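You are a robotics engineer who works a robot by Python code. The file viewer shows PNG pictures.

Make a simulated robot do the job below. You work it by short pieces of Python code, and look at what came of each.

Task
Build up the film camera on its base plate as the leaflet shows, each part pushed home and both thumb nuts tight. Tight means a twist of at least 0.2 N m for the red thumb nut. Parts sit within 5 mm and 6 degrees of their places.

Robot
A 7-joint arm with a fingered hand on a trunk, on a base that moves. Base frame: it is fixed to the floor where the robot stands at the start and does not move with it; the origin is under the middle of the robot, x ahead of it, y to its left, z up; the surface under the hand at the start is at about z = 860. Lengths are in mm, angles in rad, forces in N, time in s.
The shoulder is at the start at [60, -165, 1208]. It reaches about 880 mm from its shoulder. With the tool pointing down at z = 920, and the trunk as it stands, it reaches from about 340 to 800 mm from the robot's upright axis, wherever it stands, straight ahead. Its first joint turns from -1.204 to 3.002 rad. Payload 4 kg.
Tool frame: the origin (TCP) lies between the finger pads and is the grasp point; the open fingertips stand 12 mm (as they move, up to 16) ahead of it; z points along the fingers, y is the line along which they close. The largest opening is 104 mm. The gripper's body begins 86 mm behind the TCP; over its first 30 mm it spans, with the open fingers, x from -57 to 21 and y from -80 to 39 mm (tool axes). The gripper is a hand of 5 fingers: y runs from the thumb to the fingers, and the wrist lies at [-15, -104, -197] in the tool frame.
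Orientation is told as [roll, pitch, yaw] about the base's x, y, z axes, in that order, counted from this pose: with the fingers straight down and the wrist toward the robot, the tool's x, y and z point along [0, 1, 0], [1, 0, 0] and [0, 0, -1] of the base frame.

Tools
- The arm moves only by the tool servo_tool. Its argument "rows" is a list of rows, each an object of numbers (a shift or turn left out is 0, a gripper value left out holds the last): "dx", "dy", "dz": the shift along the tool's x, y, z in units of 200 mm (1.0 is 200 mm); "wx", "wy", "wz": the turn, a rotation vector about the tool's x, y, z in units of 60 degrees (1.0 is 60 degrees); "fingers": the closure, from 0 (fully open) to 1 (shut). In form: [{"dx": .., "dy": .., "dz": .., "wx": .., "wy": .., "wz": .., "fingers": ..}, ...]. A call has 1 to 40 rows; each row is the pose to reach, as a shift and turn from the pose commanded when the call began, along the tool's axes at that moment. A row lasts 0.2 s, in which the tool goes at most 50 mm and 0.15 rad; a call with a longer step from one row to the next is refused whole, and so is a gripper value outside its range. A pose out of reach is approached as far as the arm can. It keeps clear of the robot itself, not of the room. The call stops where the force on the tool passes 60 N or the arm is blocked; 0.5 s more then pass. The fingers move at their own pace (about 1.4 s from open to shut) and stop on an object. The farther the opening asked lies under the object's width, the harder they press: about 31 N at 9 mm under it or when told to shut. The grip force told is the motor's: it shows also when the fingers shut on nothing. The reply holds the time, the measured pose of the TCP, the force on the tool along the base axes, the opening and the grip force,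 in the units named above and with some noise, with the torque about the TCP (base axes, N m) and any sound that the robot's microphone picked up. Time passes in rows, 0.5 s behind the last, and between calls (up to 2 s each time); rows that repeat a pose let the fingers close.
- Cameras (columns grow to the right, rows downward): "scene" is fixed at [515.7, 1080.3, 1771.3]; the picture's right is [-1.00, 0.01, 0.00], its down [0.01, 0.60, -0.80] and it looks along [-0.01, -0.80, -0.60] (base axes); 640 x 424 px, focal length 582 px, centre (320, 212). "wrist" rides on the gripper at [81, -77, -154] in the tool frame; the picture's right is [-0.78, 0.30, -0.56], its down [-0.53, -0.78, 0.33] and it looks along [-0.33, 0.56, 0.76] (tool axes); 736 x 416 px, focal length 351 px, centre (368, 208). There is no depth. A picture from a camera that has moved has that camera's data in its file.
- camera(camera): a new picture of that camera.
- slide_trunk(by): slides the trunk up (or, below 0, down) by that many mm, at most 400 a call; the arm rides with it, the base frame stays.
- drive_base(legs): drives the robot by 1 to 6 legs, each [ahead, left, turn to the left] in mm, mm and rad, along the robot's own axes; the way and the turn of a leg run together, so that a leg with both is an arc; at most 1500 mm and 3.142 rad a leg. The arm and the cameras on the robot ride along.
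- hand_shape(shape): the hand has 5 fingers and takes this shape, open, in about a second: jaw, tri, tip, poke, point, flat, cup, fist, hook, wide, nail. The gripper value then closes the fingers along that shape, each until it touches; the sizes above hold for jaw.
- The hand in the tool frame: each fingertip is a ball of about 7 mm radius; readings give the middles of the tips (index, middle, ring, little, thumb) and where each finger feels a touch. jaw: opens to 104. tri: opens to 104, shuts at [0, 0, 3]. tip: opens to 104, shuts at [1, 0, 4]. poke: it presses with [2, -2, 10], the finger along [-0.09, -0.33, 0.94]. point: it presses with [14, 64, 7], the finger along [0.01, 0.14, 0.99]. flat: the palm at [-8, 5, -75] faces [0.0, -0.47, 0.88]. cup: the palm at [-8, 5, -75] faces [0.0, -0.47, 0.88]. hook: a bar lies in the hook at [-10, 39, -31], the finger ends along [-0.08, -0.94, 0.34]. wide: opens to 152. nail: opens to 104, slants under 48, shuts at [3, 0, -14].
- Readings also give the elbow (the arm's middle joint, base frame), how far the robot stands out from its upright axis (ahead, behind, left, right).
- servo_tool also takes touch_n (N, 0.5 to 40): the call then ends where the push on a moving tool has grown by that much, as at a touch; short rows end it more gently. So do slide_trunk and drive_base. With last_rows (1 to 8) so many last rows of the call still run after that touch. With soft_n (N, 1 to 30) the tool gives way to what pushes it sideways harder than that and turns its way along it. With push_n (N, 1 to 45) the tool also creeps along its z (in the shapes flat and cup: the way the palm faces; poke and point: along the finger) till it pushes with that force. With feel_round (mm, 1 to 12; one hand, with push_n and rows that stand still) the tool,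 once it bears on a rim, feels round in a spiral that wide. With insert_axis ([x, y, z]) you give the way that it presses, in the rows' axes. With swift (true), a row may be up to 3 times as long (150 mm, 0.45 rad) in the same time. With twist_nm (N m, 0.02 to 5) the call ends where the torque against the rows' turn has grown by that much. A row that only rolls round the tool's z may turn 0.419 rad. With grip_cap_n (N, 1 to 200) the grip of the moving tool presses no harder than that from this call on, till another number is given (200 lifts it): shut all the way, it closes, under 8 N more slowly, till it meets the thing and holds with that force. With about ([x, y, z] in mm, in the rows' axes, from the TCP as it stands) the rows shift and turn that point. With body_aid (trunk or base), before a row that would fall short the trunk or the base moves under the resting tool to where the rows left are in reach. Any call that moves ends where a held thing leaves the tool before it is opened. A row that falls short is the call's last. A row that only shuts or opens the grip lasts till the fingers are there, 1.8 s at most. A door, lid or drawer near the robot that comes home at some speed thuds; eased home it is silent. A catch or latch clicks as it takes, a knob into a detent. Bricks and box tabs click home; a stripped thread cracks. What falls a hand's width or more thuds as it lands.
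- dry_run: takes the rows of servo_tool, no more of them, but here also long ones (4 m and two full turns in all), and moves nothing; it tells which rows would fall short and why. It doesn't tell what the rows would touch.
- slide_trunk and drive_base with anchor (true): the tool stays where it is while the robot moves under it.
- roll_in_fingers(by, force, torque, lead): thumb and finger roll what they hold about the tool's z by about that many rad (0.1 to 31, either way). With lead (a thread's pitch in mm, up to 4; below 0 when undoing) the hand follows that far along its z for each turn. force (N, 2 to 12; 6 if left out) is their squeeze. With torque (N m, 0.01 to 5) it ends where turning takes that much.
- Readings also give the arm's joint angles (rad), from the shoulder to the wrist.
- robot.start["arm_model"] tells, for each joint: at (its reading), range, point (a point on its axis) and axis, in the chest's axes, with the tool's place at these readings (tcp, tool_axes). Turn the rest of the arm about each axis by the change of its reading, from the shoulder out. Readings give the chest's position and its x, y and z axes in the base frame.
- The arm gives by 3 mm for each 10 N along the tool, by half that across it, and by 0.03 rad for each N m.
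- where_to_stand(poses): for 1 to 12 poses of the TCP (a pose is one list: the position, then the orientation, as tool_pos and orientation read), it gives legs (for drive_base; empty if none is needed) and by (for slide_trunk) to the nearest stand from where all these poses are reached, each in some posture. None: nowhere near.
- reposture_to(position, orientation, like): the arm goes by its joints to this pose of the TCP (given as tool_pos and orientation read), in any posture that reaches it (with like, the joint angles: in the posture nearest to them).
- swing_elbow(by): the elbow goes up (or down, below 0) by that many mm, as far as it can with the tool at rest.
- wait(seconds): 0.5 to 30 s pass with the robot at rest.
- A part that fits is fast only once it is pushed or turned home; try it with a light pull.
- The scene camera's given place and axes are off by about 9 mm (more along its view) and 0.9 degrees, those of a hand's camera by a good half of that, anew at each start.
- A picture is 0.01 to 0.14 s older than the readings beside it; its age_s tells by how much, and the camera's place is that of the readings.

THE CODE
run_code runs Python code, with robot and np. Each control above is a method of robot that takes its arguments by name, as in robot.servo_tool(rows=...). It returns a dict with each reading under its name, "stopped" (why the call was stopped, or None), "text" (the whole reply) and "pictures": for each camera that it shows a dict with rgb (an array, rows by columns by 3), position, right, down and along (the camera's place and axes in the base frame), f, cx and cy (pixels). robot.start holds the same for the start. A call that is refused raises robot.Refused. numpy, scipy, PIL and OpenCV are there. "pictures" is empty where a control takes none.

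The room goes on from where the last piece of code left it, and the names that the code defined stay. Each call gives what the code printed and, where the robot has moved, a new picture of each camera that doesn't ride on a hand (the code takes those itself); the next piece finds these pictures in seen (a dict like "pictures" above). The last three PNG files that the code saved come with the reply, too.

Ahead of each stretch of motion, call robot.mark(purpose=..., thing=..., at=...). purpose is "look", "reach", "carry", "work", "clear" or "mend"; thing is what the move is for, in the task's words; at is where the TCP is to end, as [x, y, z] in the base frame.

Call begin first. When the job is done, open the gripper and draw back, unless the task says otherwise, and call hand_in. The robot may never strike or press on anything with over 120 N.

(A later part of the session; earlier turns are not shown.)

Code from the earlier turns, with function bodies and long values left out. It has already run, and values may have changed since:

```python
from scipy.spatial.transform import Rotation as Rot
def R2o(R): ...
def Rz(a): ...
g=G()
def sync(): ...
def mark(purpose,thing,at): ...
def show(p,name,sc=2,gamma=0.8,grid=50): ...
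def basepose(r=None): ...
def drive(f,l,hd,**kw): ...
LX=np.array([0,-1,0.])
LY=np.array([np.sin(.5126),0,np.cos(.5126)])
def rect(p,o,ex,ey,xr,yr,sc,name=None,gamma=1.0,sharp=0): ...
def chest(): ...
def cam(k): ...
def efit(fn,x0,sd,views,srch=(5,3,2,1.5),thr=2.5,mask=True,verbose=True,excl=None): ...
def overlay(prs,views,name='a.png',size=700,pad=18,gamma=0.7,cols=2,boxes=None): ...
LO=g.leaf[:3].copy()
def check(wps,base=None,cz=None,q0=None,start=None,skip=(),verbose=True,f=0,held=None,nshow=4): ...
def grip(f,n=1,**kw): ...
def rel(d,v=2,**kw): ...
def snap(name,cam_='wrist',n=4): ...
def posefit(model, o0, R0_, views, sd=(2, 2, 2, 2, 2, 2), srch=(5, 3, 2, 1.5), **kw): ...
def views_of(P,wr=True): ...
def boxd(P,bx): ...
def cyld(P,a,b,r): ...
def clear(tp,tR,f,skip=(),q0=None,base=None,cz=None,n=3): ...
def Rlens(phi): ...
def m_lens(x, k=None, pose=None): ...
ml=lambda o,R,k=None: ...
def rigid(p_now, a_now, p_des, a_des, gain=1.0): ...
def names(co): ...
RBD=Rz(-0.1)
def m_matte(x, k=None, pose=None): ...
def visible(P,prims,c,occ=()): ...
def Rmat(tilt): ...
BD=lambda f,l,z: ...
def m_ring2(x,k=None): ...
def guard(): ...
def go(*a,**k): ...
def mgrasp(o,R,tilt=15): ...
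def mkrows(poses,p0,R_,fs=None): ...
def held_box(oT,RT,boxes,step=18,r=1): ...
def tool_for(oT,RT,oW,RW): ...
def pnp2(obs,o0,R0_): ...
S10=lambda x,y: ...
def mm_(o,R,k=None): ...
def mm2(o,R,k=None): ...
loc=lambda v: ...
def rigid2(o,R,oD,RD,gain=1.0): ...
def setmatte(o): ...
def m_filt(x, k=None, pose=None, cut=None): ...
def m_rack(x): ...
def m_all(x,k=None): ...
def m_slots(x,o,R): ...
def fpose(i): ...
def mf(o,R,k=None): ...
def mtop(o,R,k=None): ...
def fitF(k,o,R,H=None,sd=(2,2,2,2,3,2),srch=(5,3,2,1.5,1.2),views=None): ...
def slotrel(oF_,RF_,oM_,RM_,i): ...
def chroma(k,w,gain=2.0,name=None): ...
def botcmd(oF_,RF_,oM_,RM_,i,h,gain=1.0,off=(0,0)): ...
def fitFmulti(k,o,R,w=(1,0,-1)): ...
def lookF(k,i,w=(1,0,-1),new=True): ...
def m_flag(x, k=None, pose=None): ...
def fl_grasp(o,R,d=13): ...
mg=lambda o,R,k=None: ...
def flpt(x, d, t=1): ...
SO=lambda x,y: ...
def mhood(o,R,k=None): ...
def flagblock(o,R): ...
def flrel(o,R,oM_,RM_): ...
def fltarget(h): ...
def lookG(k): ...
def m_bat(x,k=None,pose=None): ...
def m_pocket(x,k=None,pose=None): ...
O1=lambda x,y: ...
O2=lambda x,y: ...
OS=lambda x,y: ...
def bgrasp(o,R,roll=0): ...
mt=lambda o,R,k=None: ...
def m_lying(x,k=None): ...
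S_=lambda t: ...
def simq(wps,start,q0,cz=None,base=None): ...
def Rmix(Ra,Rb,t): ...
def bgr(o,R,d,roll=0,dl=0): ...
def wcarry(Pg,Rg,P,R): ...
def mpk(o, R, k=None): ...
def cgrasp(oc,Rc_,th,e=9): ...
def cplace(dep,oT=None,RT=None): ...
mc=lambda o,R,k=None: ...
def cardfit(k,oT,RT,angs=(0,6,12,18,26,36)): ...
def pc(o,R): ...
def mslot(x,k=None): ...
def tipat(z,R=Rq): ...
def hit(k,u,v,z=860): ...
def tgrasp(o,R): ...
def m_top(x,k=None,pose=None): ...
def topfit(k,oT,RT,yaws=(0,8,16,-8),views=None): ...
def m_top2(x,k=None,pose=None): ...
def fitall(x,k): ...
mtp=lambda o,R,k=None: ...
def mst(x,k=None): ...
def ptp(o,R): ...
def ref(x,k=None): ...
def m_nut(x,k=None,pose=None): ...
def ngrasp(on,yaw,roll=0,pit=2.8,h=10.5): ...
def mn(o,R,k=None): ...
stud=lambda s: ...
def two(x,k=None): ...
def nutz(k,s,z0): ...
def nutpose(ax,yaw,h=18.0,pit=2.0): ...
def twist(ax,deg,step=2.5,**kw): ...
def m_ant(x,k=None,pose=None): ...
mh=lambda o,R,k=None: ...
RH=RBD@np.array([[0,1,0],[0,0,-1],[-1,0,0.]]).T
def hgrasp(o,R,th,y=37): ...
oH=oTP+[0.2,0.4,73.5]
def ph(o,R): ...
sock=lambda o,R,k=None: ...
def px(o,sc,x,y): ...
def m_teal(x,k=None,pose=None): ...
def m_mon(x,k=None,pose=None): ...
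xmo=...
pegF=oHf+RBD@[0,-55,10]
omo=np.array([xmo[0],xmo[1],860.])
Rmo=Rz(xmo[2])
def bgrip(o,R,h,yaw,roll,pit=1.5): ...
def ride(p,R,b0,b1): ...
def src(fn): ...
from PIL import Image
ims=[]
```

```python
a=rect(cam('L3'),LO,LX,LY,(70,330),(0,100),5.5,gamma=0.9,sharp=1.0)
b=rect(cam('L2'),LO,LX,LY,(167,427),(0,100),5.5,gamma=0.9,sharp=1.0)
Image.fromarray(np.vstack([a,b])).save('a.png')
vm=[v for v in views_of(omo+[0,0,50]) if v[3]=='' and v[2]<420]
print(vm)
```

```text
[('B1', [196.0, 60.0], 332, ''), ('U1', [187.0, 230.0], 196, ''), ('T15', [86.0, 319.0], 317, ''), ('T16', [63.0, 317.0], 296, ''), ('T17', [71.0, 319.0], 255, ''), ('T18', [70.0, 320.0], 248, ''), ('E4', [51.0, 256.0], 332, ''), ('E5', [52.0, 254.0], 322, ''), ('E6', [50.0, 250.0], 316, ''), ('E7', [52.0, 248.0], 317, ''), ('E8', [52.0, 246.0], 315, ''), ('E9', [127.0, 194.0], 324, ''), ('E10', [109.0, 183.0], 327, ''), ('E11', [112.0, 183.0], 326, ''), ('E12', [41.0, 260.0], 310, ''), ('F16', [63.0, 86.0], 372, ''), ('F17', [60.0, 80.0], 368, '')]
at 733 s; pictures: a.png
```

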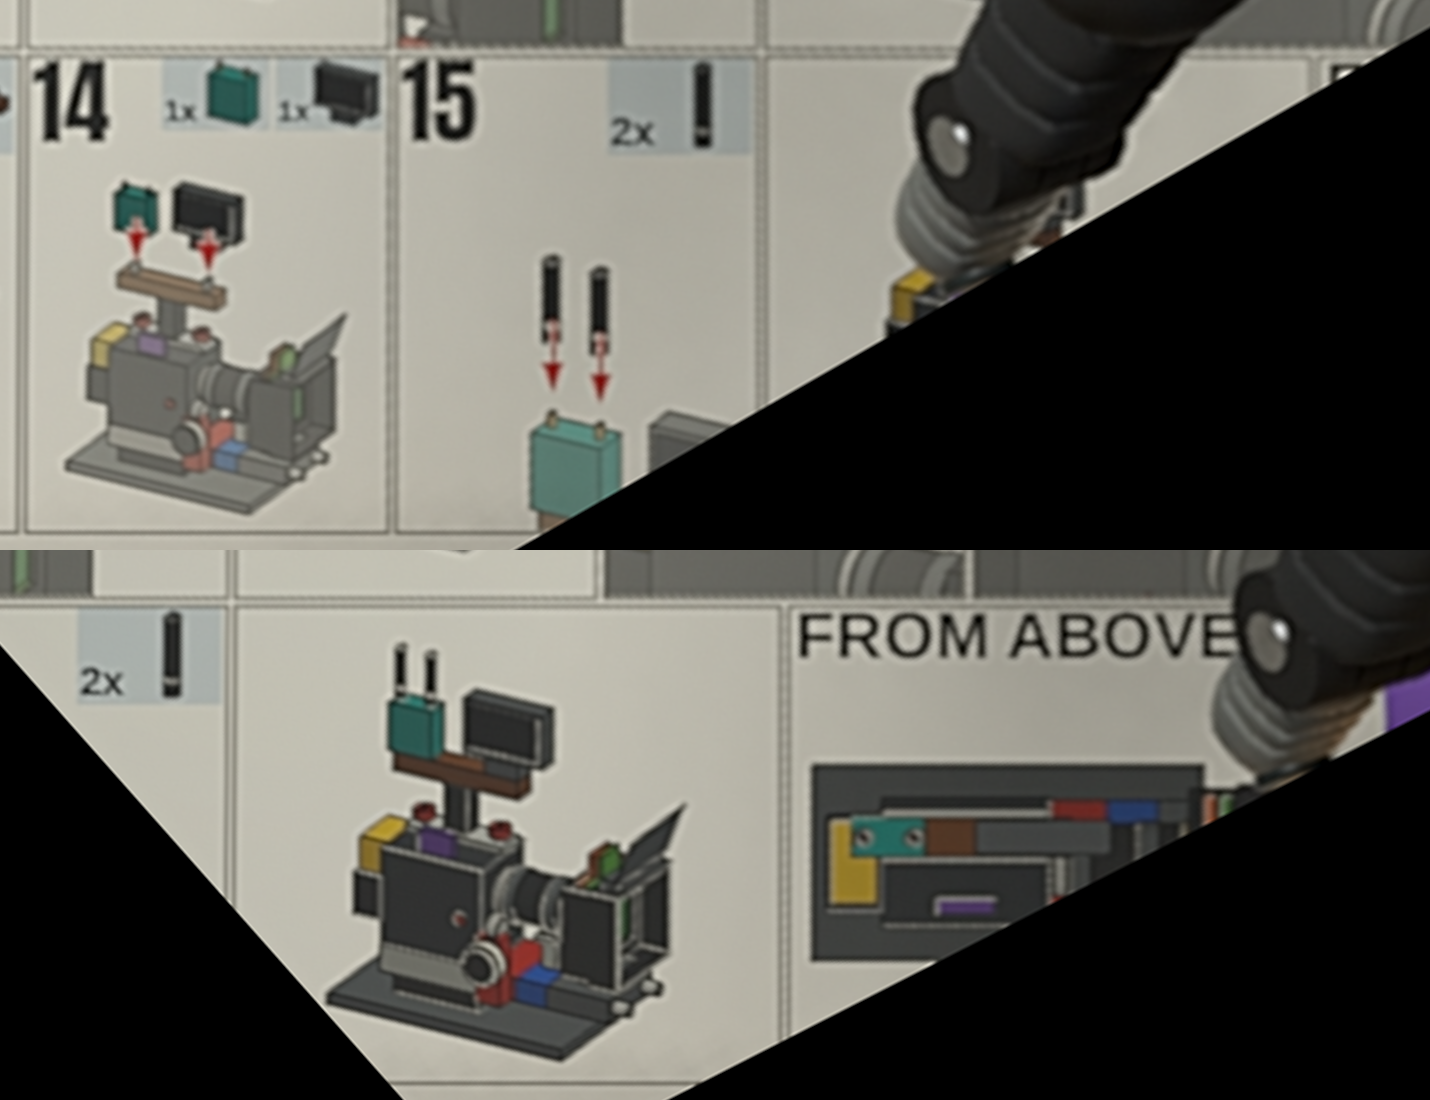

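```python
b0=basepose(); b1=np.array([0,300,5.]); print(b0, chest())
cz=chest()[2]
pr,Rr=ride(g.cp,g.cR,b0,b1); print(pr.round(), np.degrees(R2o(Rr)).round())
for t in np.linspace(0,1,6):
    b=b0+(b1-b0)*t; p_,R_=ride(g.cp,g.cR,b0,b); print(b.round(),p_.round(),clear(p_,R_,0.64,base=b)[1:])
Pm,Rm=bgrip(omo,Rmo,60,0,12); Pm1,Rm1=bgrip(pegF,RBD,60,0,12); print(Pm.round(1),Pm1.round(1))
wA=[(np.array([395,520,1075.]),Rmix(Rr,Rm,0.65)),(Pm+[0,0,75],Rm)]
q=check(wA,start=(pr,Rr),base=b1,f=0.45)
print(simq(wA,(pr,Rr),g.q,base=b1))
q=check([(Pm,Rm)],start=wA[-1],q0=q,base=b1,f=0.5)
oT=Rm.T@(omo-Pm); RT=Rm.T@Rmo
hb=held_box(oT,RT,[([-12,-47,18.7],[12,47,79.3]),([-14,-20,0],[14,20,18.7])],step=12)
wB=[(Pm+[0,0,25],Rm),(Pm+[-15,0,170],Rm),(Pm1+[-60,90,45],Rm1),(Pm1+[0,0,28],Rm1)]
q2=check(wB,start=(Pm,Rm),q0=q,base=b1,f=0.8,held=hb,skip=('mon',),nshow=6)
print(simq(wB+[(Pm1,Rm1)],(Pm,Rm),q,base=b1))
```

```text
[ 61.37264725 142.96334554  14.86506977] [  62.11962249  145.33231747 1409.3       ]
[ 412.  474. 1094.] [-73.   1.  81.]
[ 61. 143.  15.] [ 437.  384. 1094.] (np.float64(0.0), np.float64(0.46), [[(21, 'card'), (37, 'body'), (51, 'handle')], [(46, 'flag'), (103, 'flagb'), (106, 'card')]])
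[ 49. 174.  13.] [ 433.  403. 1094.] (np.float64(0.0), np.float64(0.46), [[(28, 'card'), (38, 'body'), (51, 'bat')], [(50, 'flag'), (105, 'flagb'), (109, 'card')]])
[ 37. 206.  11.] [ 428.  421. 1094.] (np.float64(0.0), np.float64(0.46), [[(32, 'card'), (39, 'body'), (50, 'bat')], [(60, 'flag'), (110, 'flagb'), (113, 'matte')]])
[ 25. 237.   9.] [ 423.  439. 1094.] (np.float64(0.0), np.float64(0.46), [[(38, 'card'), (45, 'body'), (53, 'bat')], [(63, 'flag'), (119, 'flagb'), (120, 'card')]])
[ 12. 269.   7.] [ 418.  456. 1094.] (np.float64(0.0), np.float64(0.46), [[(48, 'card'), (54, 'body'), (56, 'bat')], [(64, 'flag'), (121, 'flagb'), (126, 'matte')]])
[  0. 300.   5.] [ 412.  474. 1094.] (np.float64(0.0), np.float64(0.46), [[(58, 'body'), (62, 'bat'), (62, 'card')], [(70, 'flag'), (125, 'flagb'), (128, 'matte')]])
[432.8 567.1 923.4] [ 516.5  330.1 1186.7]
ik err 0.000 margin (0.46, 4) q [ 0.62  0.07 -1.17  1.6   0.27 -1.15  0.85] elbow [ 276.  159. 1137.]
    arm [('bat', 45, 22, 0.96), ('body', 55, 22, 0.96), ('handle', 58, 22, 0.96), ('flag', 64, 6, 0.22)]
    hand [('bat', 34, 39, 0.96), ('mon', 50, 13, 0.96), ('pocket', 50, 44, 0.96), ('handle', 55, 50, 0.96)]
(array([ 0.61895238,  0.06529677, -1.16728466,  1.60206274,  0.26961751,
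       -1.15440303,  0.852359  ]), {'err': np.float64(0.0), 'm': np.float64(0.46), 'j': 4, 'step': np.float64(0.07), 'q2': np.float64(0.21), 'q6': np.float64(1.15), 'n': 17})
ik err 0.000 margin (0.45, 2) q [ 0.55  0.05 -1.21  1.42  0.21 -0.95  0.85] elbow [ 257.  162. 1124.]
    arm [('pocket', 18, 22, 0.8), ('bat', 19, 22, 0.6), ('body', 33, 22, 0.6), ('mon', 51, 22, 0.8)]
    hand [('mon', 7, 31, 0.8), ('bat', 18, 50, 0.6), ('pocket', 20, 49, 0.8), ('body', 42, 51, 0.6)]
ik err 0.000 margin (0.02, 6) q [ 0.74  0.35 -0.61  2.12  0.42 -1.86  0.98] elbow [ 312.   60. 1183.]
    arm [('bat', 19, 22, 0.0), ('pocket', 24, 22, 0.0), ('body', 33, 22, 0.0), ('card', 58, 16, 0.0), ('handle', 63, 22, 0.09), ('flag', 64, 6, 0.68)]
    hand [('bat', 18, 50, 0.0), ('pocket', 25, 49, 0.0), ('body', 43, 51, 0.0), ('handle', 56, 44, 0.41), ('pegR', 58, 44, 0.45), ('table', 61, 13, 0.0)]
    held [('table', 11, 144, 0.0), ('pegF', 11, 152, 0.95), ('handle', 28, 144, 0.95), ('plate', 31, 0, 0.0), ('pocket', 39, 5, 0.0), ('pegR', 41, 166, 0.77)]
(array([ 0.66900543,  0.35558621, -0.62052937,  2.11264723,  0.37214472,
       -1.79141235,  0.9645539 ]), {'err': np.float64(0.0), 'm': np.float64(0.02), 'j': 6, 'step': np.float64(0.1), 'q2': np.float64(0.36), 'q6': np.float64(0.95), 'n': 17})
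at 733 s; pictures: none, as the robot has not moved
```

```python
mark('reach','monitor',Pm)
r=drive(0,300,5)
print(chest())
```

```text
t 735.0 p [ 408.9  476.3 1094.4] rpy [-72.4   0.9  81.3] F [ 0.9  0.1 -0.3] T [0.   0.02 0.  ] open 37.9 grip 0.1 | stop: None
    stops so far: 1
base [ -1.8 304.5   5.4]
[-1.21794942e+00  3.03215825e+02  1.40890000e+03]
at 735 s; pictures: scene
```

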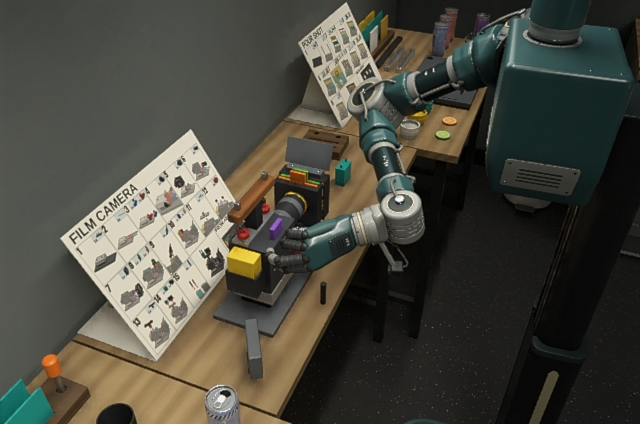

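```python
snap('O0'); snap('O0s','scene')
wA=[(np.array([398,525,1065.]),Rmix(g.cR,Rm,0.65)),(Pm+[0,0,55],Rm)]
check(wA,f=0.5)
mark('reach','monitor',Pm)
go(wA,f=0.5,v=40,w=0.13)
snap('O1'); snap('O1s','scene')
show(cam('O1'),'a.png')
overlay(m_mon(xmo),['O1','O1s','O0'],'b.png',size=480,cols=3)
```

```text
ik err 0.000 margin (0.45, 4) q [ 0.61  0.09 -1.19  1.57  0.26 -1.1   0.87] elbow [ 274.  157. 1136.]
    arm [('bat', 32, 22, 0.96), ('body', 44, 22, 0.96), ('pocket', 56, 22, 0.96), ('handle', 61, 22, 0.96)]
    hand [('mon', 31, 13, 0.96), ('bat', 32, 49, 0.96), ('pocket', 38, 40, 0.96), ('handle', 58, 50, 0.96)]
t 738.5 p [434.7 567.  977.7] rpy [12.1 -1.5 31.9] F [-0.3  0.1  0.1] T [ 0.   -0.01 -0.01] open 51.2 grip 0.1 | stop: None
    joints allow a turn about the tool's z of: [0.873, -2.269] | stops so far: 1
at 738 s; pictures: scene, a.png, b.png
```

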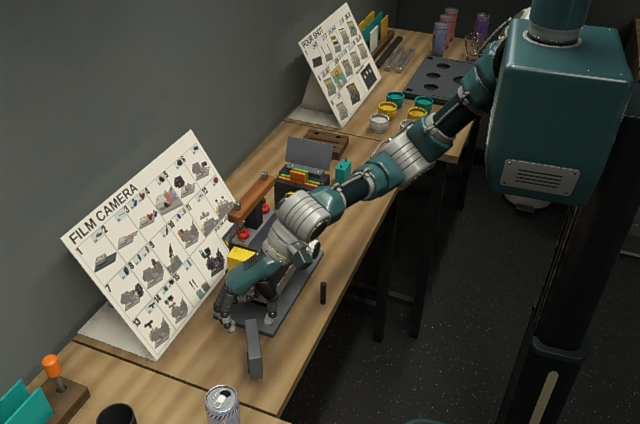

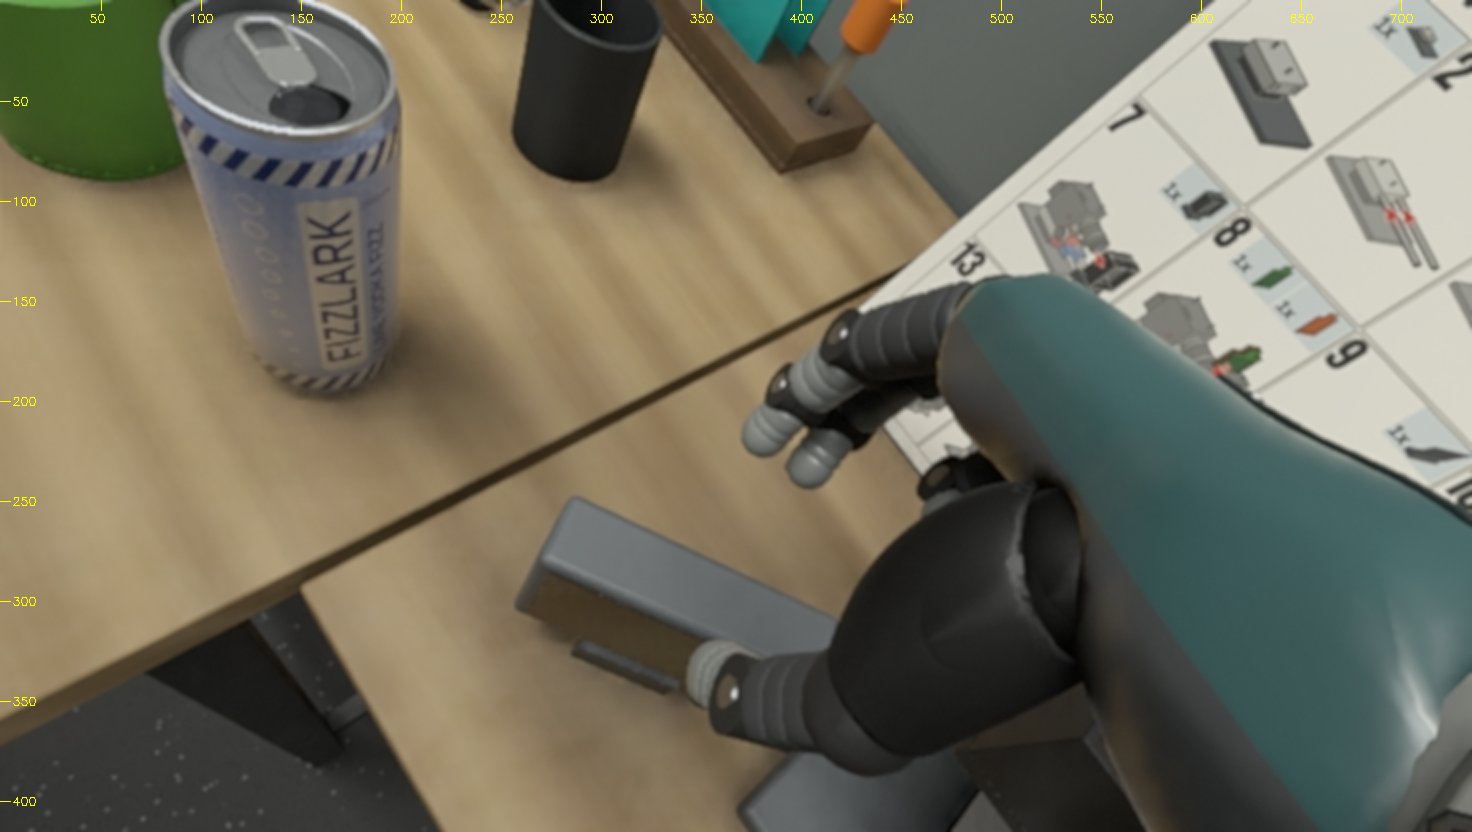

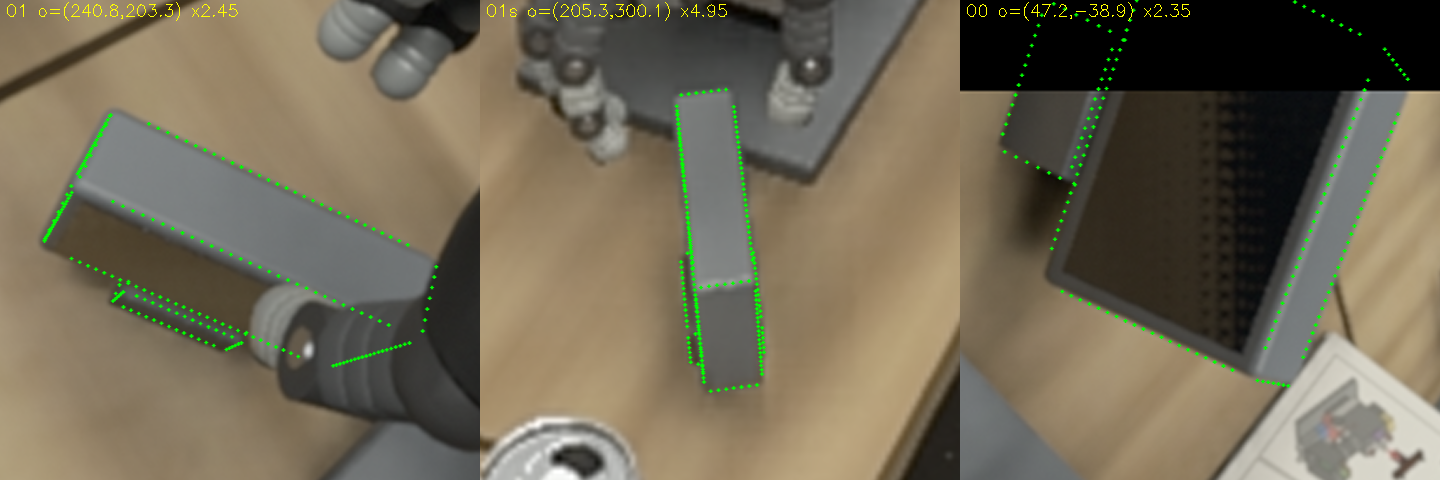

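```python
print(xmo.round(2))
x2=efit(m_mon,xmo,[2,2,2,1,1,1,1,1,1,1],['O1','O1s','O0','O0s','U1','T17','E10'])
print(x2.round(2))
for V in (['O1'],['O1s'],['O1','O1s']):
    oo,RR=posefit(lambda o,R,k:m_mon(x2,k,(o,R)),omo,Rmo,V,sd=(2,2,0.3,0.1,0.1,2),verbose=False); print(V,oo.round(1),np.degrees(np.arctan2(RR[1,0],RR[0,0])).round(1))
```

```text
[431.63 567.21  32.16  94.15  21.71  79.24  39.29  28.33  18.67   0.92]
fit [431.53, 568.24, 32.23, 95.62, 21.41, 78.62, 39.81, 27.48, 18.05, 0.21] 
 +- [0.06, 0.07, 0.1, 0.14, 0.09, 0.15, 0.43, 0.23, 0.19, 0.13] {'O1': 125, 'O1s': 212, 'O0': 113, 'O0s': 212, 'U1': 210, 'T17': 79, 'E10': 197} rms 0.69
[4.3153e+02 5.6824e+02 3.2230e+01 9.5620e+01 2.1410e+01 7.8620e+01
 3.9810e+01 2.7480e+01 1.8050e+01 2.1000e-01]
['O1'] [430.5 567.6 860. ] 31.5
['O1s'] [432.1 567.5 860. ] 32.3
['O1', 'O1s'] [431.  567.8 860.1] 32.3
at 738 s; pictures: none, as the robot has not moved
```

```python
xmo=np.array([431.1,567.8,32.0,95.6,21.5,78.8,39.8,27.6,18.2,0.2])
omo=np.array([431.1,567.8,860]); Rmo=Rz(32.0); mm=lambda o,R,k=None:m_mon(xmo,k,(o,R))
Pm,Rm=bgrip(omo,Rmo,59,0,12)
off=g.p-g.cp; print('off',off.round(1))
check([(Pm,Rm)],f=0.55)
mark('reach','monitor',Pm)
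r=go([(Pm-off*[0.7,0.7,0],Rm)],f=0.58,v=14)
T=np.array(r['fingertips'])@g.R.T+g.p; print(((T-omo)@Rmo).round(1))
```

```text
off [ 1.9 -0.1 -0.7]
ik err 0.000 margin (0.47, 2) q [ 0.55  0.07 -1.2   1.43  0.2  -0.96  0.85] elbow [ 255.  163. 1122.]
    arm [('pocket', 18, 22, 0.75), ('bat', 20, 22, 0.5), ('body', 34, 22, 0.25), ('mon', 50, 22, 0.75)]
    hand [('mon', 6, 31, 0.75), ('bat', 19, 50, 0.75), ('pocket', 20, 49, 0.75), ('body', 43, 51, 0.75)]
t 740.7 p [434.1 566.2 921.7] rpy [11.9 -1.4 32.1] F [-0.4 -0.4 -0.4] T [0.   0.02 0.  ] open 45.2 grip 0.1 | stop: None
    joints allow a turn about the tool's z of: [0.698, -0.698] | stops so far: 1
[[ 30.7   5.5  59.8]
 [ 30.9 -11.1  56.1]
 [ -6.6 -38.7 110.2]
 [ -7.2 -51.  113.4]
 [-29.2  -2.4  58.3]]
at 741 s; pictures: scene
```

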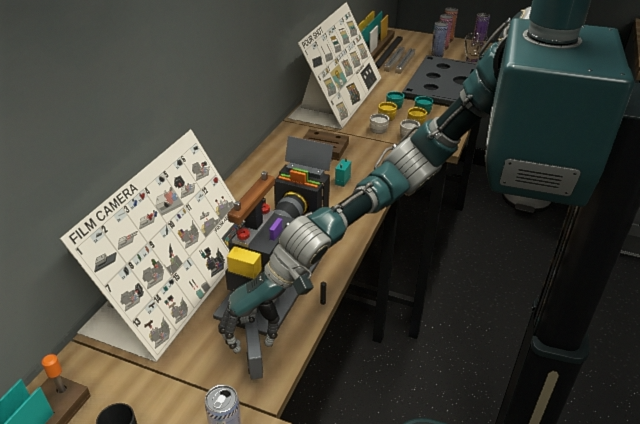

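```python
r=grip(1.0,n=2,grip_cap_n=25)
T=np.array(r['fingertips'])@g.R.T+g.p; print(((T-omo)@Rmo).round(1)[[0,1,4]])
snap('O2')
Pg,Rg=g.p.copy(),g.R.copy()
mark('carry','monitor',Pm1)
if 15<r['opening']<26:
    r=go([(g.cp+[0,0,28],g.cR)],v=14)
    snap('O3'); snap('O3s','scene')
    o3=g.p+g.R@Rg.T@(omo-Pg); R3=g.R@Rg.T@Rmo
    overlay(mm(o3,R3),['O3','O3s'],'b.png')
```

```text
t 742.4 p [433.9 566.3 921.4] rpy [11.9 -1.4 32.1] F [-0.1 -0.2 -0.8] T [ 0.02 -0.03  0.  ] open 20.3 grip 24.6 | stop: None
    mean force: [0.18, 0.02, 0.03] | touch: [[7.6, 10.8, 3.1], [-9.1, 11.2, 3.9], -, -, [0.8, -12.4, 2.8]] | joints allow a turn about the tool's z of: [0.698, -0.698] | stops so far: 1
[[ 17.    5.3  60.7]
 [ 17.1 -10.5  56. ]
 [-16.4  -1.7  57.8]]
t 743.7 p [432.8 566.9 951.2] rpy [11.9 -1.4 32.1] F [ 0.1  0.4 -2.6] T [-0.01 -0.01  0.02] open 17.2 grip 24.8 | stop: None
    touch: [[8.7, 11.1, 2.1], [-9.7, 11.1, 4.0], -, -, [0.2, -13.0, 2.9]] | joints allow a turn about the tool's z of: [0.873, -2.094] | stops so far: 1
at 744 s; pictures: scene, b.png
```

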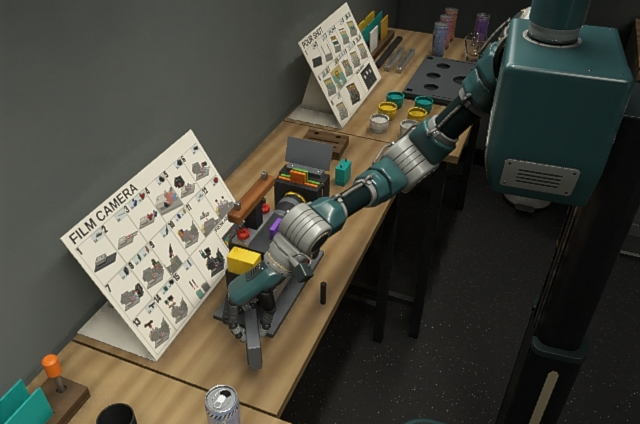

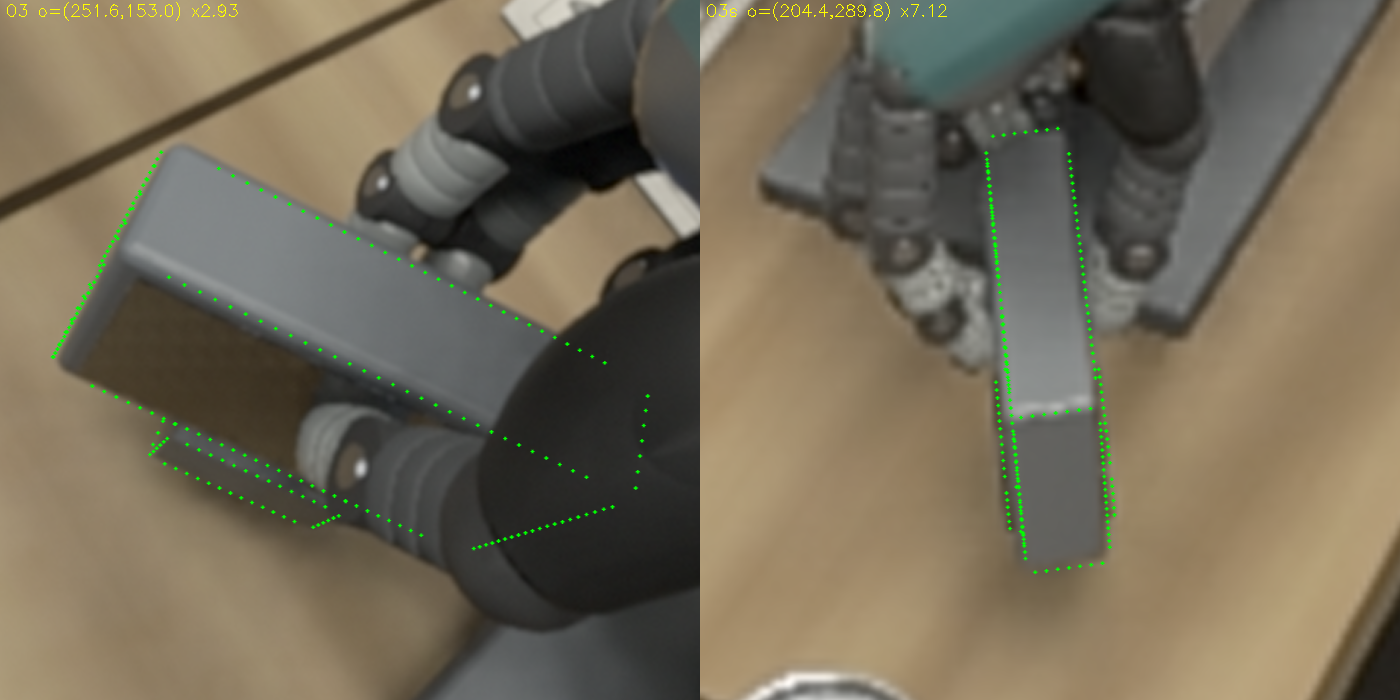

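```python
o4,R4=posefit(mm,o3,R3,['O3','O3s'],sd=(1.5,1.5,1.5,1.5,1.5,1.5))
oT=g.R.T@(o4-g.p); RT=g.R.T@R4; print(oT.round(1))
pegF=np.array([515.3,330.9,1123.6]); pegR=np.array([515.4,440.9,1123.6])
Pm1,Rm1=tool_for(oT,RT,pegF,RBD); print(Pm1.round(1),np.degrees(R2o(Rm1)).round(1))
hb=held_box(oT,RT,[([-12,-48,18.2],[12,48,79]),([-14,-20,0],[14,20,18.2])],step=12)
wB=[(np.array([420,555,1090.]),Rmix(g.cR,Rm1,0.15)),(Pm1+[-70,110,25],Rmix(g.cR,Rm1,0.75)),(Pm1+[-25,30,34],Rm1),(Pm1+[0,0,28],Rm1)]
q2=check(wB,f=0.8,held=hb,skip=('mon',),nshow=6)
print(simq(wB,(g.cp,g.cR),g.q))
go(wB,v=35,dry=True)
```

```text
fit [1.14, -0.52, -1.16, -0.68, 0.02, -0.26] 
 +- [0.24, 0.21, 0.48, 0.21, 0.21, 0.29] {'O3': 128, 'O3s': 162} rms 0.63
[-11.2  -2.4  61.5]
[ 515.8  328.6 1186.1] [12.4 -1.8  0.2]
ik err 0.000 margin (0.09, 6) q [ 0.74  0.39 -0.6   2.13  0.45 -1.83  0.99] elbow [ 309.   54. 1185.]
    arm [('bat', 27, 22, 0.0), ('body', 38, 22, 0.0), ('pocket', 44, 22, 0.0), ('handle', 64, 22, 0.1), ('flag', 68, 6, 0.6), ('top', 68, 22, 0.0)]
    hand [('bat', 24, 49, 0.0), ('pocket', 29, 39, 0.0), ('handle', 51, 44, 0.35), ('body', 52, 51, 0.0), ('pegR', 55, 44, 0.4), ('pegF', 62, 13, 0.95)]
    held [('pegF', 11, 170, 0.95), ('handle', 28, 162, 0.95), ('bat', 36, 12, 0.3), ('pocket', 38, 6, 0.15), ('table', 38, 184, 0.0), ('pegR', 39, 184, 0.75)]
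(array([ 0.73673878,  0.38476308, -0.60283753,  2.13065312,  0.44934075,
       -1.83422479,  0.98649199]), {'err': np.float64(0.0), 'm': np.float64(0.09), 'j': 6, 'step': np.float64(0.1), 'q2': np.float64(0.38), 'q6': np.float64(1.04), 'n': 15})
15 rows: every row is in reach
fingertips at the last pose, as now bent (base frame): [[622.0, 107.0, 1214.0], [615.0, 91.0, 1209.0], [582.0, 72.0, 1272.0], [578.0, 60.0, 1275.0], [588.0, 112.0, 1211.0]]
at 744 s; pictures: scene
```

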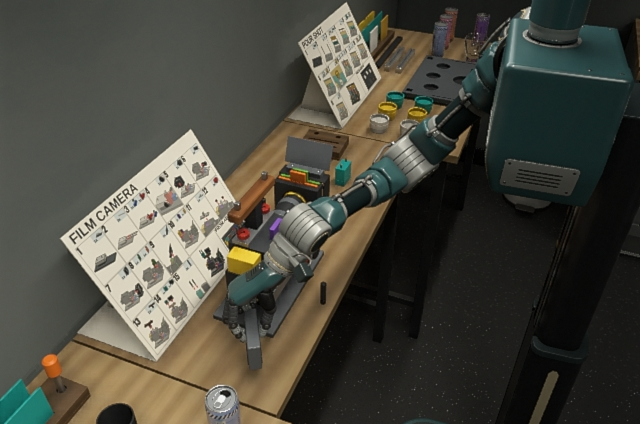

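```python
mark('carry','monitor',Pm1)
r=go(wB,v=32,w=0.1)
snap('O4'); snap('O4s','scene')
o5=g.p+g.R@oT; R5=g.R@RT
overlay(mm(o5,R5)+mh(oH,RH)[:1]+mh(oH,RH)[2:],['O4','O4s'],'b.png')
show(cam('O4'),'a.png')
```

```text
t 747.8 p [ 520.2  328.8 1213.5] rpy [12.4 -2.   0.5] F [ 0.3 -1.  -1.3] T [-0.06 -0.04  0.03] open 16.5 grip 24.8 | stop: None
    touch: [[8.1, 10.6, 3.9], [-9.2, 10.8, 3.6], -, -, [0.5, -12.8, 2.6]] | joints allow a turn about the tool's z of: [1.745, -4.189] | stops so far: 1
at 748 s; pictures: scene, b.png, a.png
```

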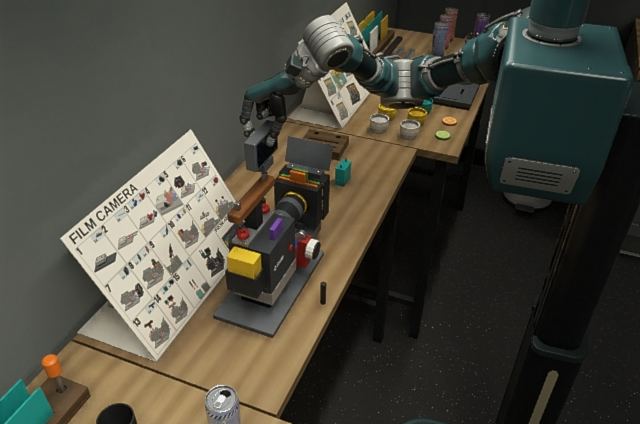

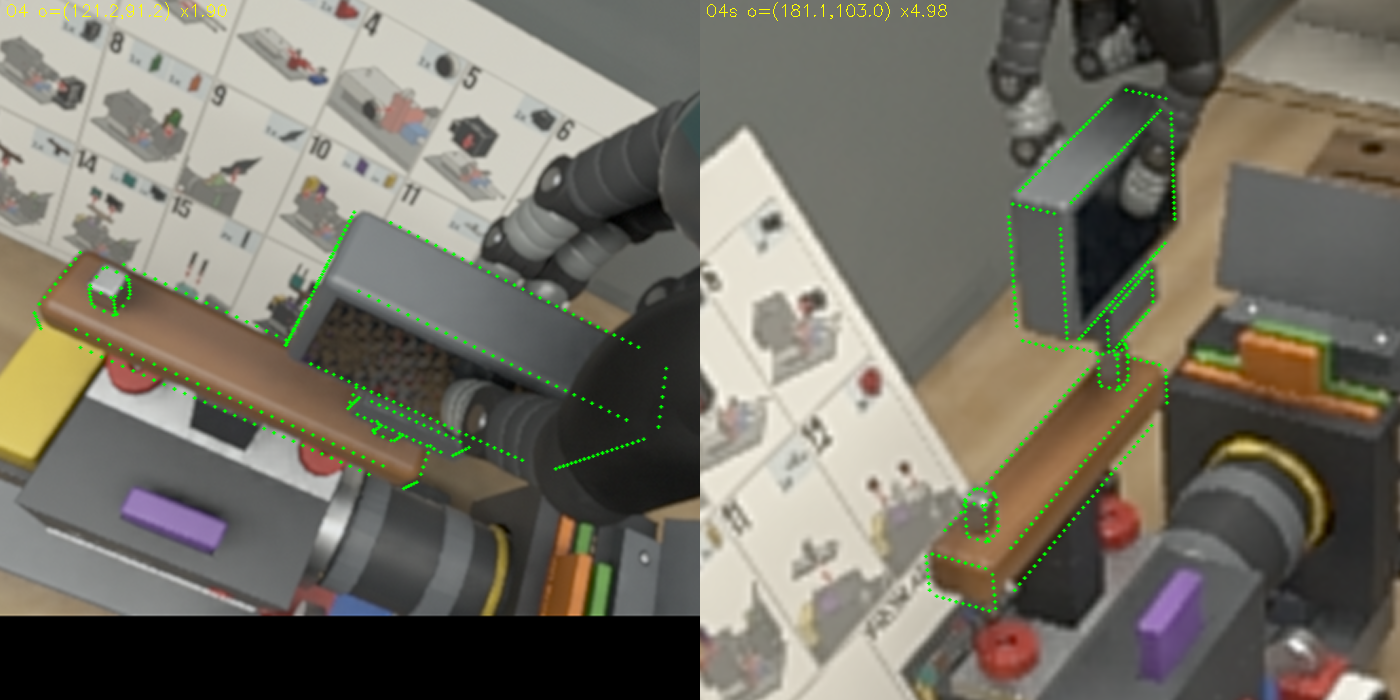

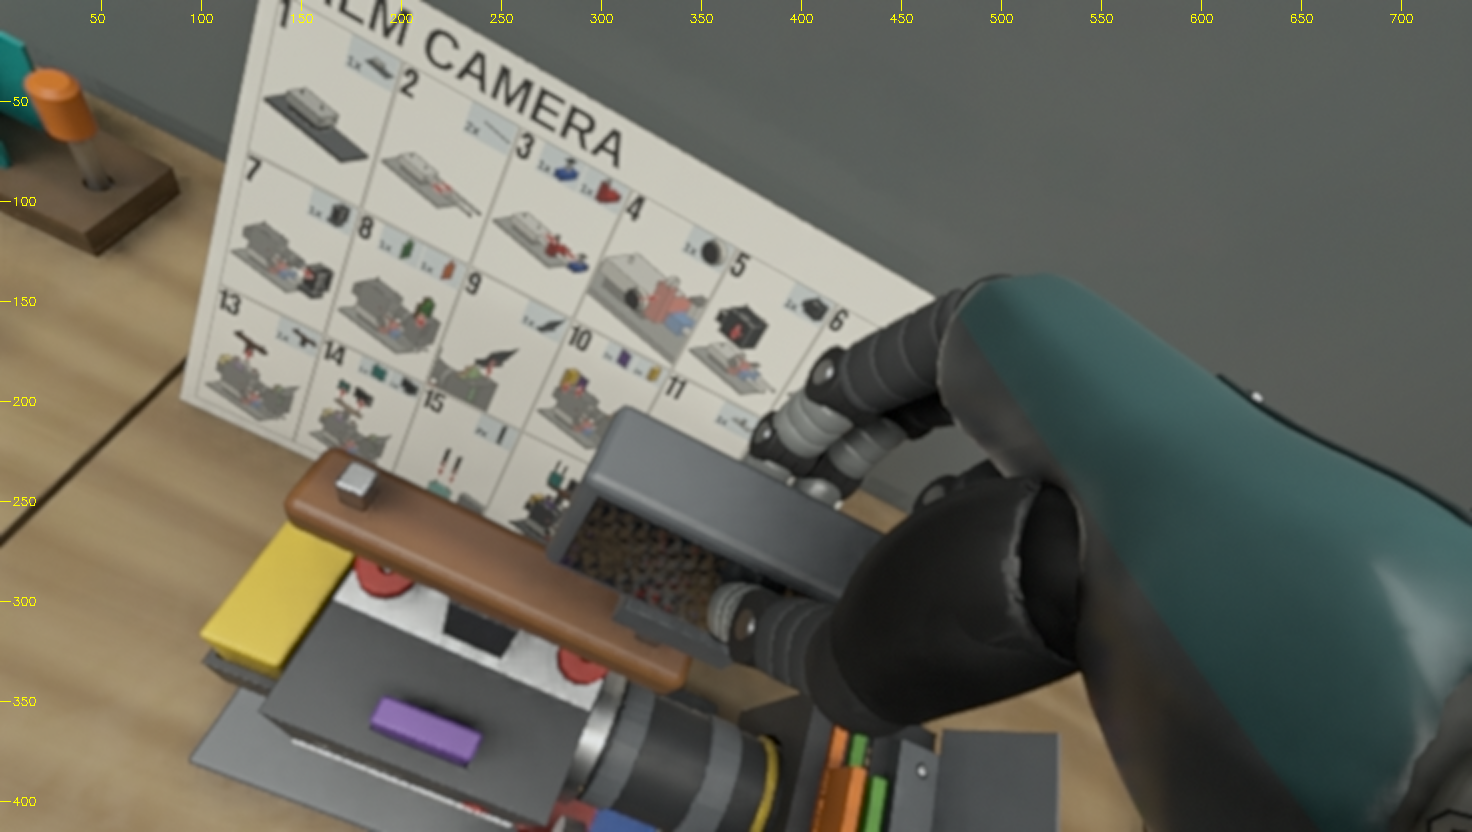

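```python
print(g.cp.round(1), chest())
def relfit(Vs,model,o,R,sd=(1.5,1.5,1.5,1,1,1)):
    res=[]
    for V in Vs:
        a,Ra=posefit(model,o,R,V,sd=sd,verbose=False)
        b,Rb=posefit(mh,oH,RH,V,sd=(1.5,1.5,1.0,0.3,0.3,0.5),verbose=False)
        print(V,'part',(a-o).round(1),Rot.from_matrix(Ra@RBD.T).as_rotvec(degrees=True).round(1),'handle',(b-oH).round(1),Rot.from_matrix(Rb@RH.T).as_rotvec(degrees=True).round(1),'| part in handle',(RBD.T@(a-(b+[0,0,10]))).round(1))
        res.append((a,Ra,b,Rb))
    return res
res=relfit([['O4'],['O4s'],['O4','O4s']],mm,o5,R5)
a,Ra,b,Rb=res[2]
overlay(mm(a,Ra)+mh(b,Rb)[:1]+mh(b,Rb)[2:],['O4','O4s'],'b.png')
```

```text
[ 515.8  328.6 1214.1] [1.22788157e+00 3.02284208e+02 1.41030000e+03]
['O4'] part [-2.  -0.9  3.1] [-0.3 -0.5 -0.5] handle [ 0.4  0.8 -0.9] [ 0.3 -0.7 -0.5] | part in handle [  2.1 -56.4  31.5]
['O4s'] part [-0.1 -2.1  2.6] [-0.8 -1.6  0.5] handle [ 0.9 -1.4 -0.2] [ 0.  -0.6 -0.2] | part in handle [  3.5 -55.3  30.4]
['O4', 'O4s'] part [-1.4 -1.   3.2] [-0.6 -0.9 -0.1] handle [-0.   0.3  0.7] [-0.1 -0.8 -0.6] | part in handle [  3.1 -56.   30. ]
at 748 s; pictures: b.png
```

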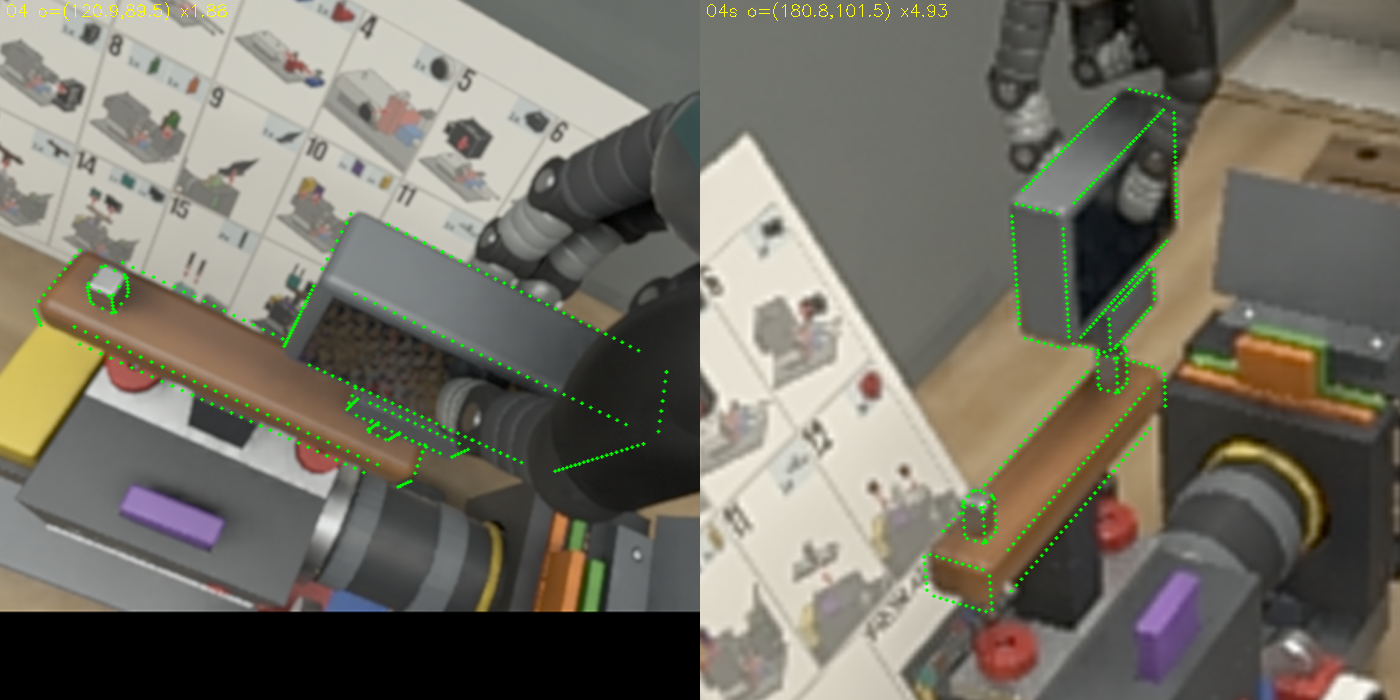

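```python
mark('carry','monitor',Pm1)
oT=g.R.T@(a-g.p); RT=g.R.T@Ra
r=rel([-2.6,0.8,-10],v=5)
snap('O5'); snap('O5s','scene')
o5=g.p+g.R@oT; R5=g.R@RT; print(o5.round(1))
res=relfit([['O5'],['O5s'],['O5','O5s']],mm,o5,R5)
a,Ra,b,Rb=res[2]
overlay(mm(a,Ra)+mh(b,Rb)[:1]+mh(b,Rb)[2:],['O5','O5s'],'b.png')
```

```text
t 748.8 p [ 514.   329.6 1204.9] rpy [12.4 -2.   0.5] F [ 0.1 -0.2 -1.4] T [-0.02 -0.02 -0.01] open 16.6 grip 25.1 | stop: None
    touch: [[7.6, 10.8, 2.7], [-8.7, 10.6, 3.8], -, -, [-0.5, -12.8, 3.0]] | joints allow a turn about the tool's z of: [1.745, -4.189] | stops so far: 1
    tips [8.5, 14.3, 3.3] [-1.4, -18.2, 3.2] [[7.6, 10.8, 2.7], [-8.7, 10.6, 3.8], None, None, [-0.5, -12.8, 3.0]]
[ 512.4  331.  1145.5]
['O5'] part [0.1 0.1 0.6] [-0.3 -1.   0.8] handle [ 1.   0.3 -0.5] [ 0.   0.4 -0.6] | part in handle [ -4.1 -55.   23.3]
['O5s'] part [ 2.5  0.9 -0.6] [-0.8 -1.4  1.3] handle [ 1.1 -1.4  0. ] [-0.1 -0.5  0.2] | part in handle [ -1.8 -52.5  21.6]
['O5', 'O5s'] part [ 0.7  0.3 -0. ] [-1.3 -1.1  0.9] handle [0.9 0.2 0.2] [-0.1  0.2 -0.6] | part in handle [ -3.3 -54.8  22. ]
at 749 s; pictures: scene, b.png
```

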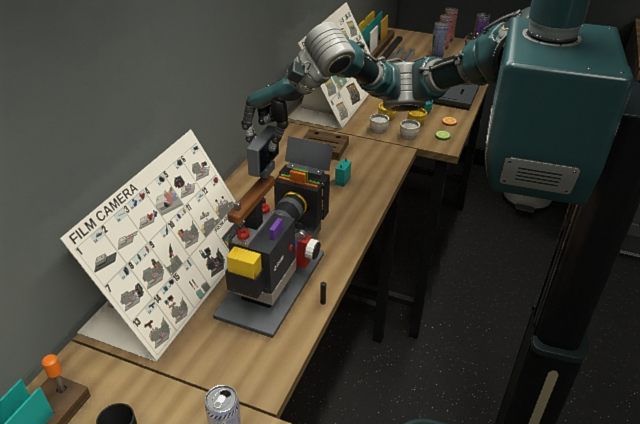

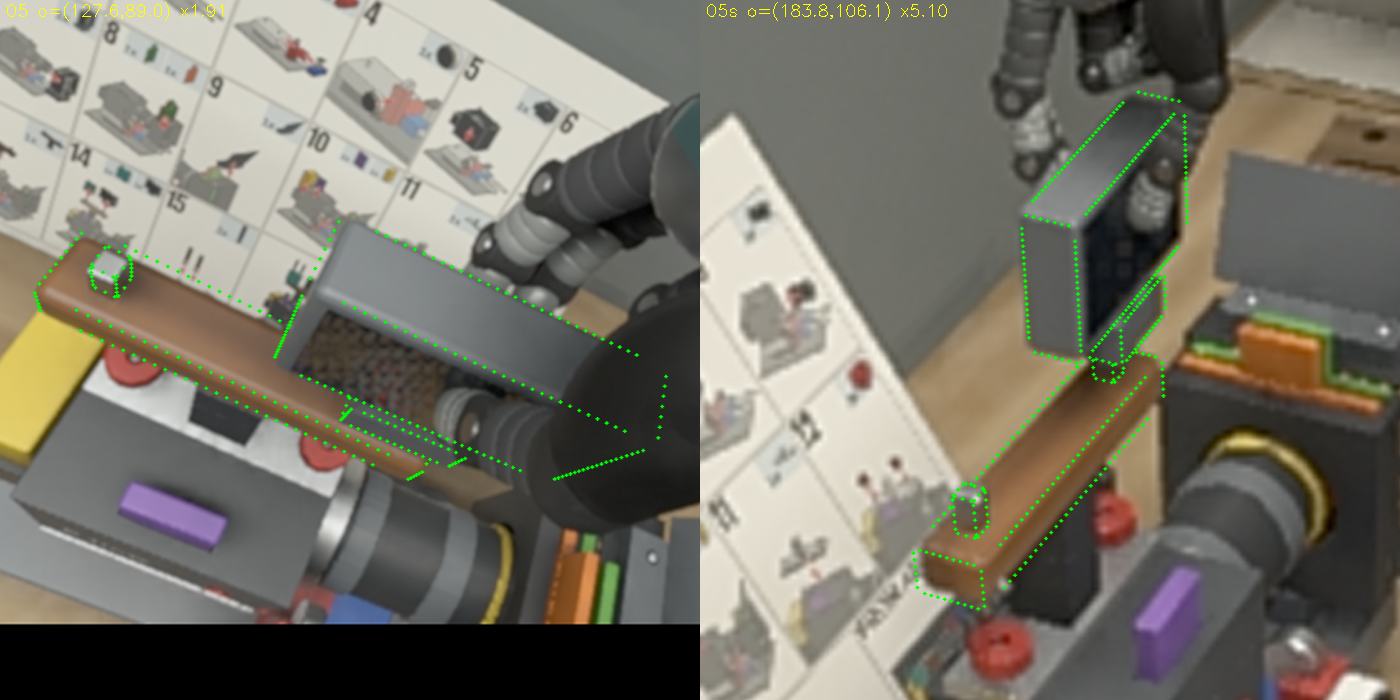

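```python
oT=g.R.T@(a-g.p); RT=g.R.T@Ra
mark('work','monitor',Pm1)
c=g.cp.copy()
r=go([(c+[2.7,-0.3,-2],g.cR),(c+[2.7,-0.3,-15],g.cR)],v=2.2,rnd=1,ease=False,touch_n=4)
if r['stopped']: sync()
snap('O6'); snap('O6s','scene')
o5=g.p+g.R@oT; R5=g.R@RT; print(o5.round(1))
res=relfit([['O6'],['O6s'],['O6','O6s']],mm,o5,R5)
a,Ra,b,Rb=res[2]
overlay(mm(a,Ra)+mh(b,Rb)[:1]+mh(b,Rb)[2:],['O6','O6s'],'b.png')
```

```text
t 750.8 p [ 517.9  330.1 1188.3] rpy [12.4 -2.   0.5] F [ 0.2 -0.7 -1.9] T [0.01 0.   0.02] open 16.6 grip 25.3 | stop: None
    touch: [[7.4, 10.5, 3.3], [-10.1, 10.6, 4.2], -, -, [-1.1, -12.6, 3.5]] | joints allow a turn about the tool's z of: [1.571, -4.189] | stops so far: 1
[ 517.   331.7 1128.9]
['O6'] part [-0.2 -0.7  0.9] [-1.7 -1.3  1. ] handle [ 1.2  0.  -0.8] [-0.1 -0.5  0.2] | part in handle [  0.1 -54.7   7.2]
['O6s'] part [ 0.5 -0.   0.3] [-1.5 -1.6  2.3] handle [ 1.1 -1.5 -0.2] [-0.1 -0.7  1.1] | part in handle [  1.  -52.6   6. ]
['O6', 'O6s'] part [ 0.1 -0.6  0.3] [-1.7 -1.3  1.2] handle [ 0.3 -0.4  0.5] [-0.2 -1.1  1.4] | part in handle [  1.3 -54.2   5.4]
at 751 s; pictures: scene, b.png
```

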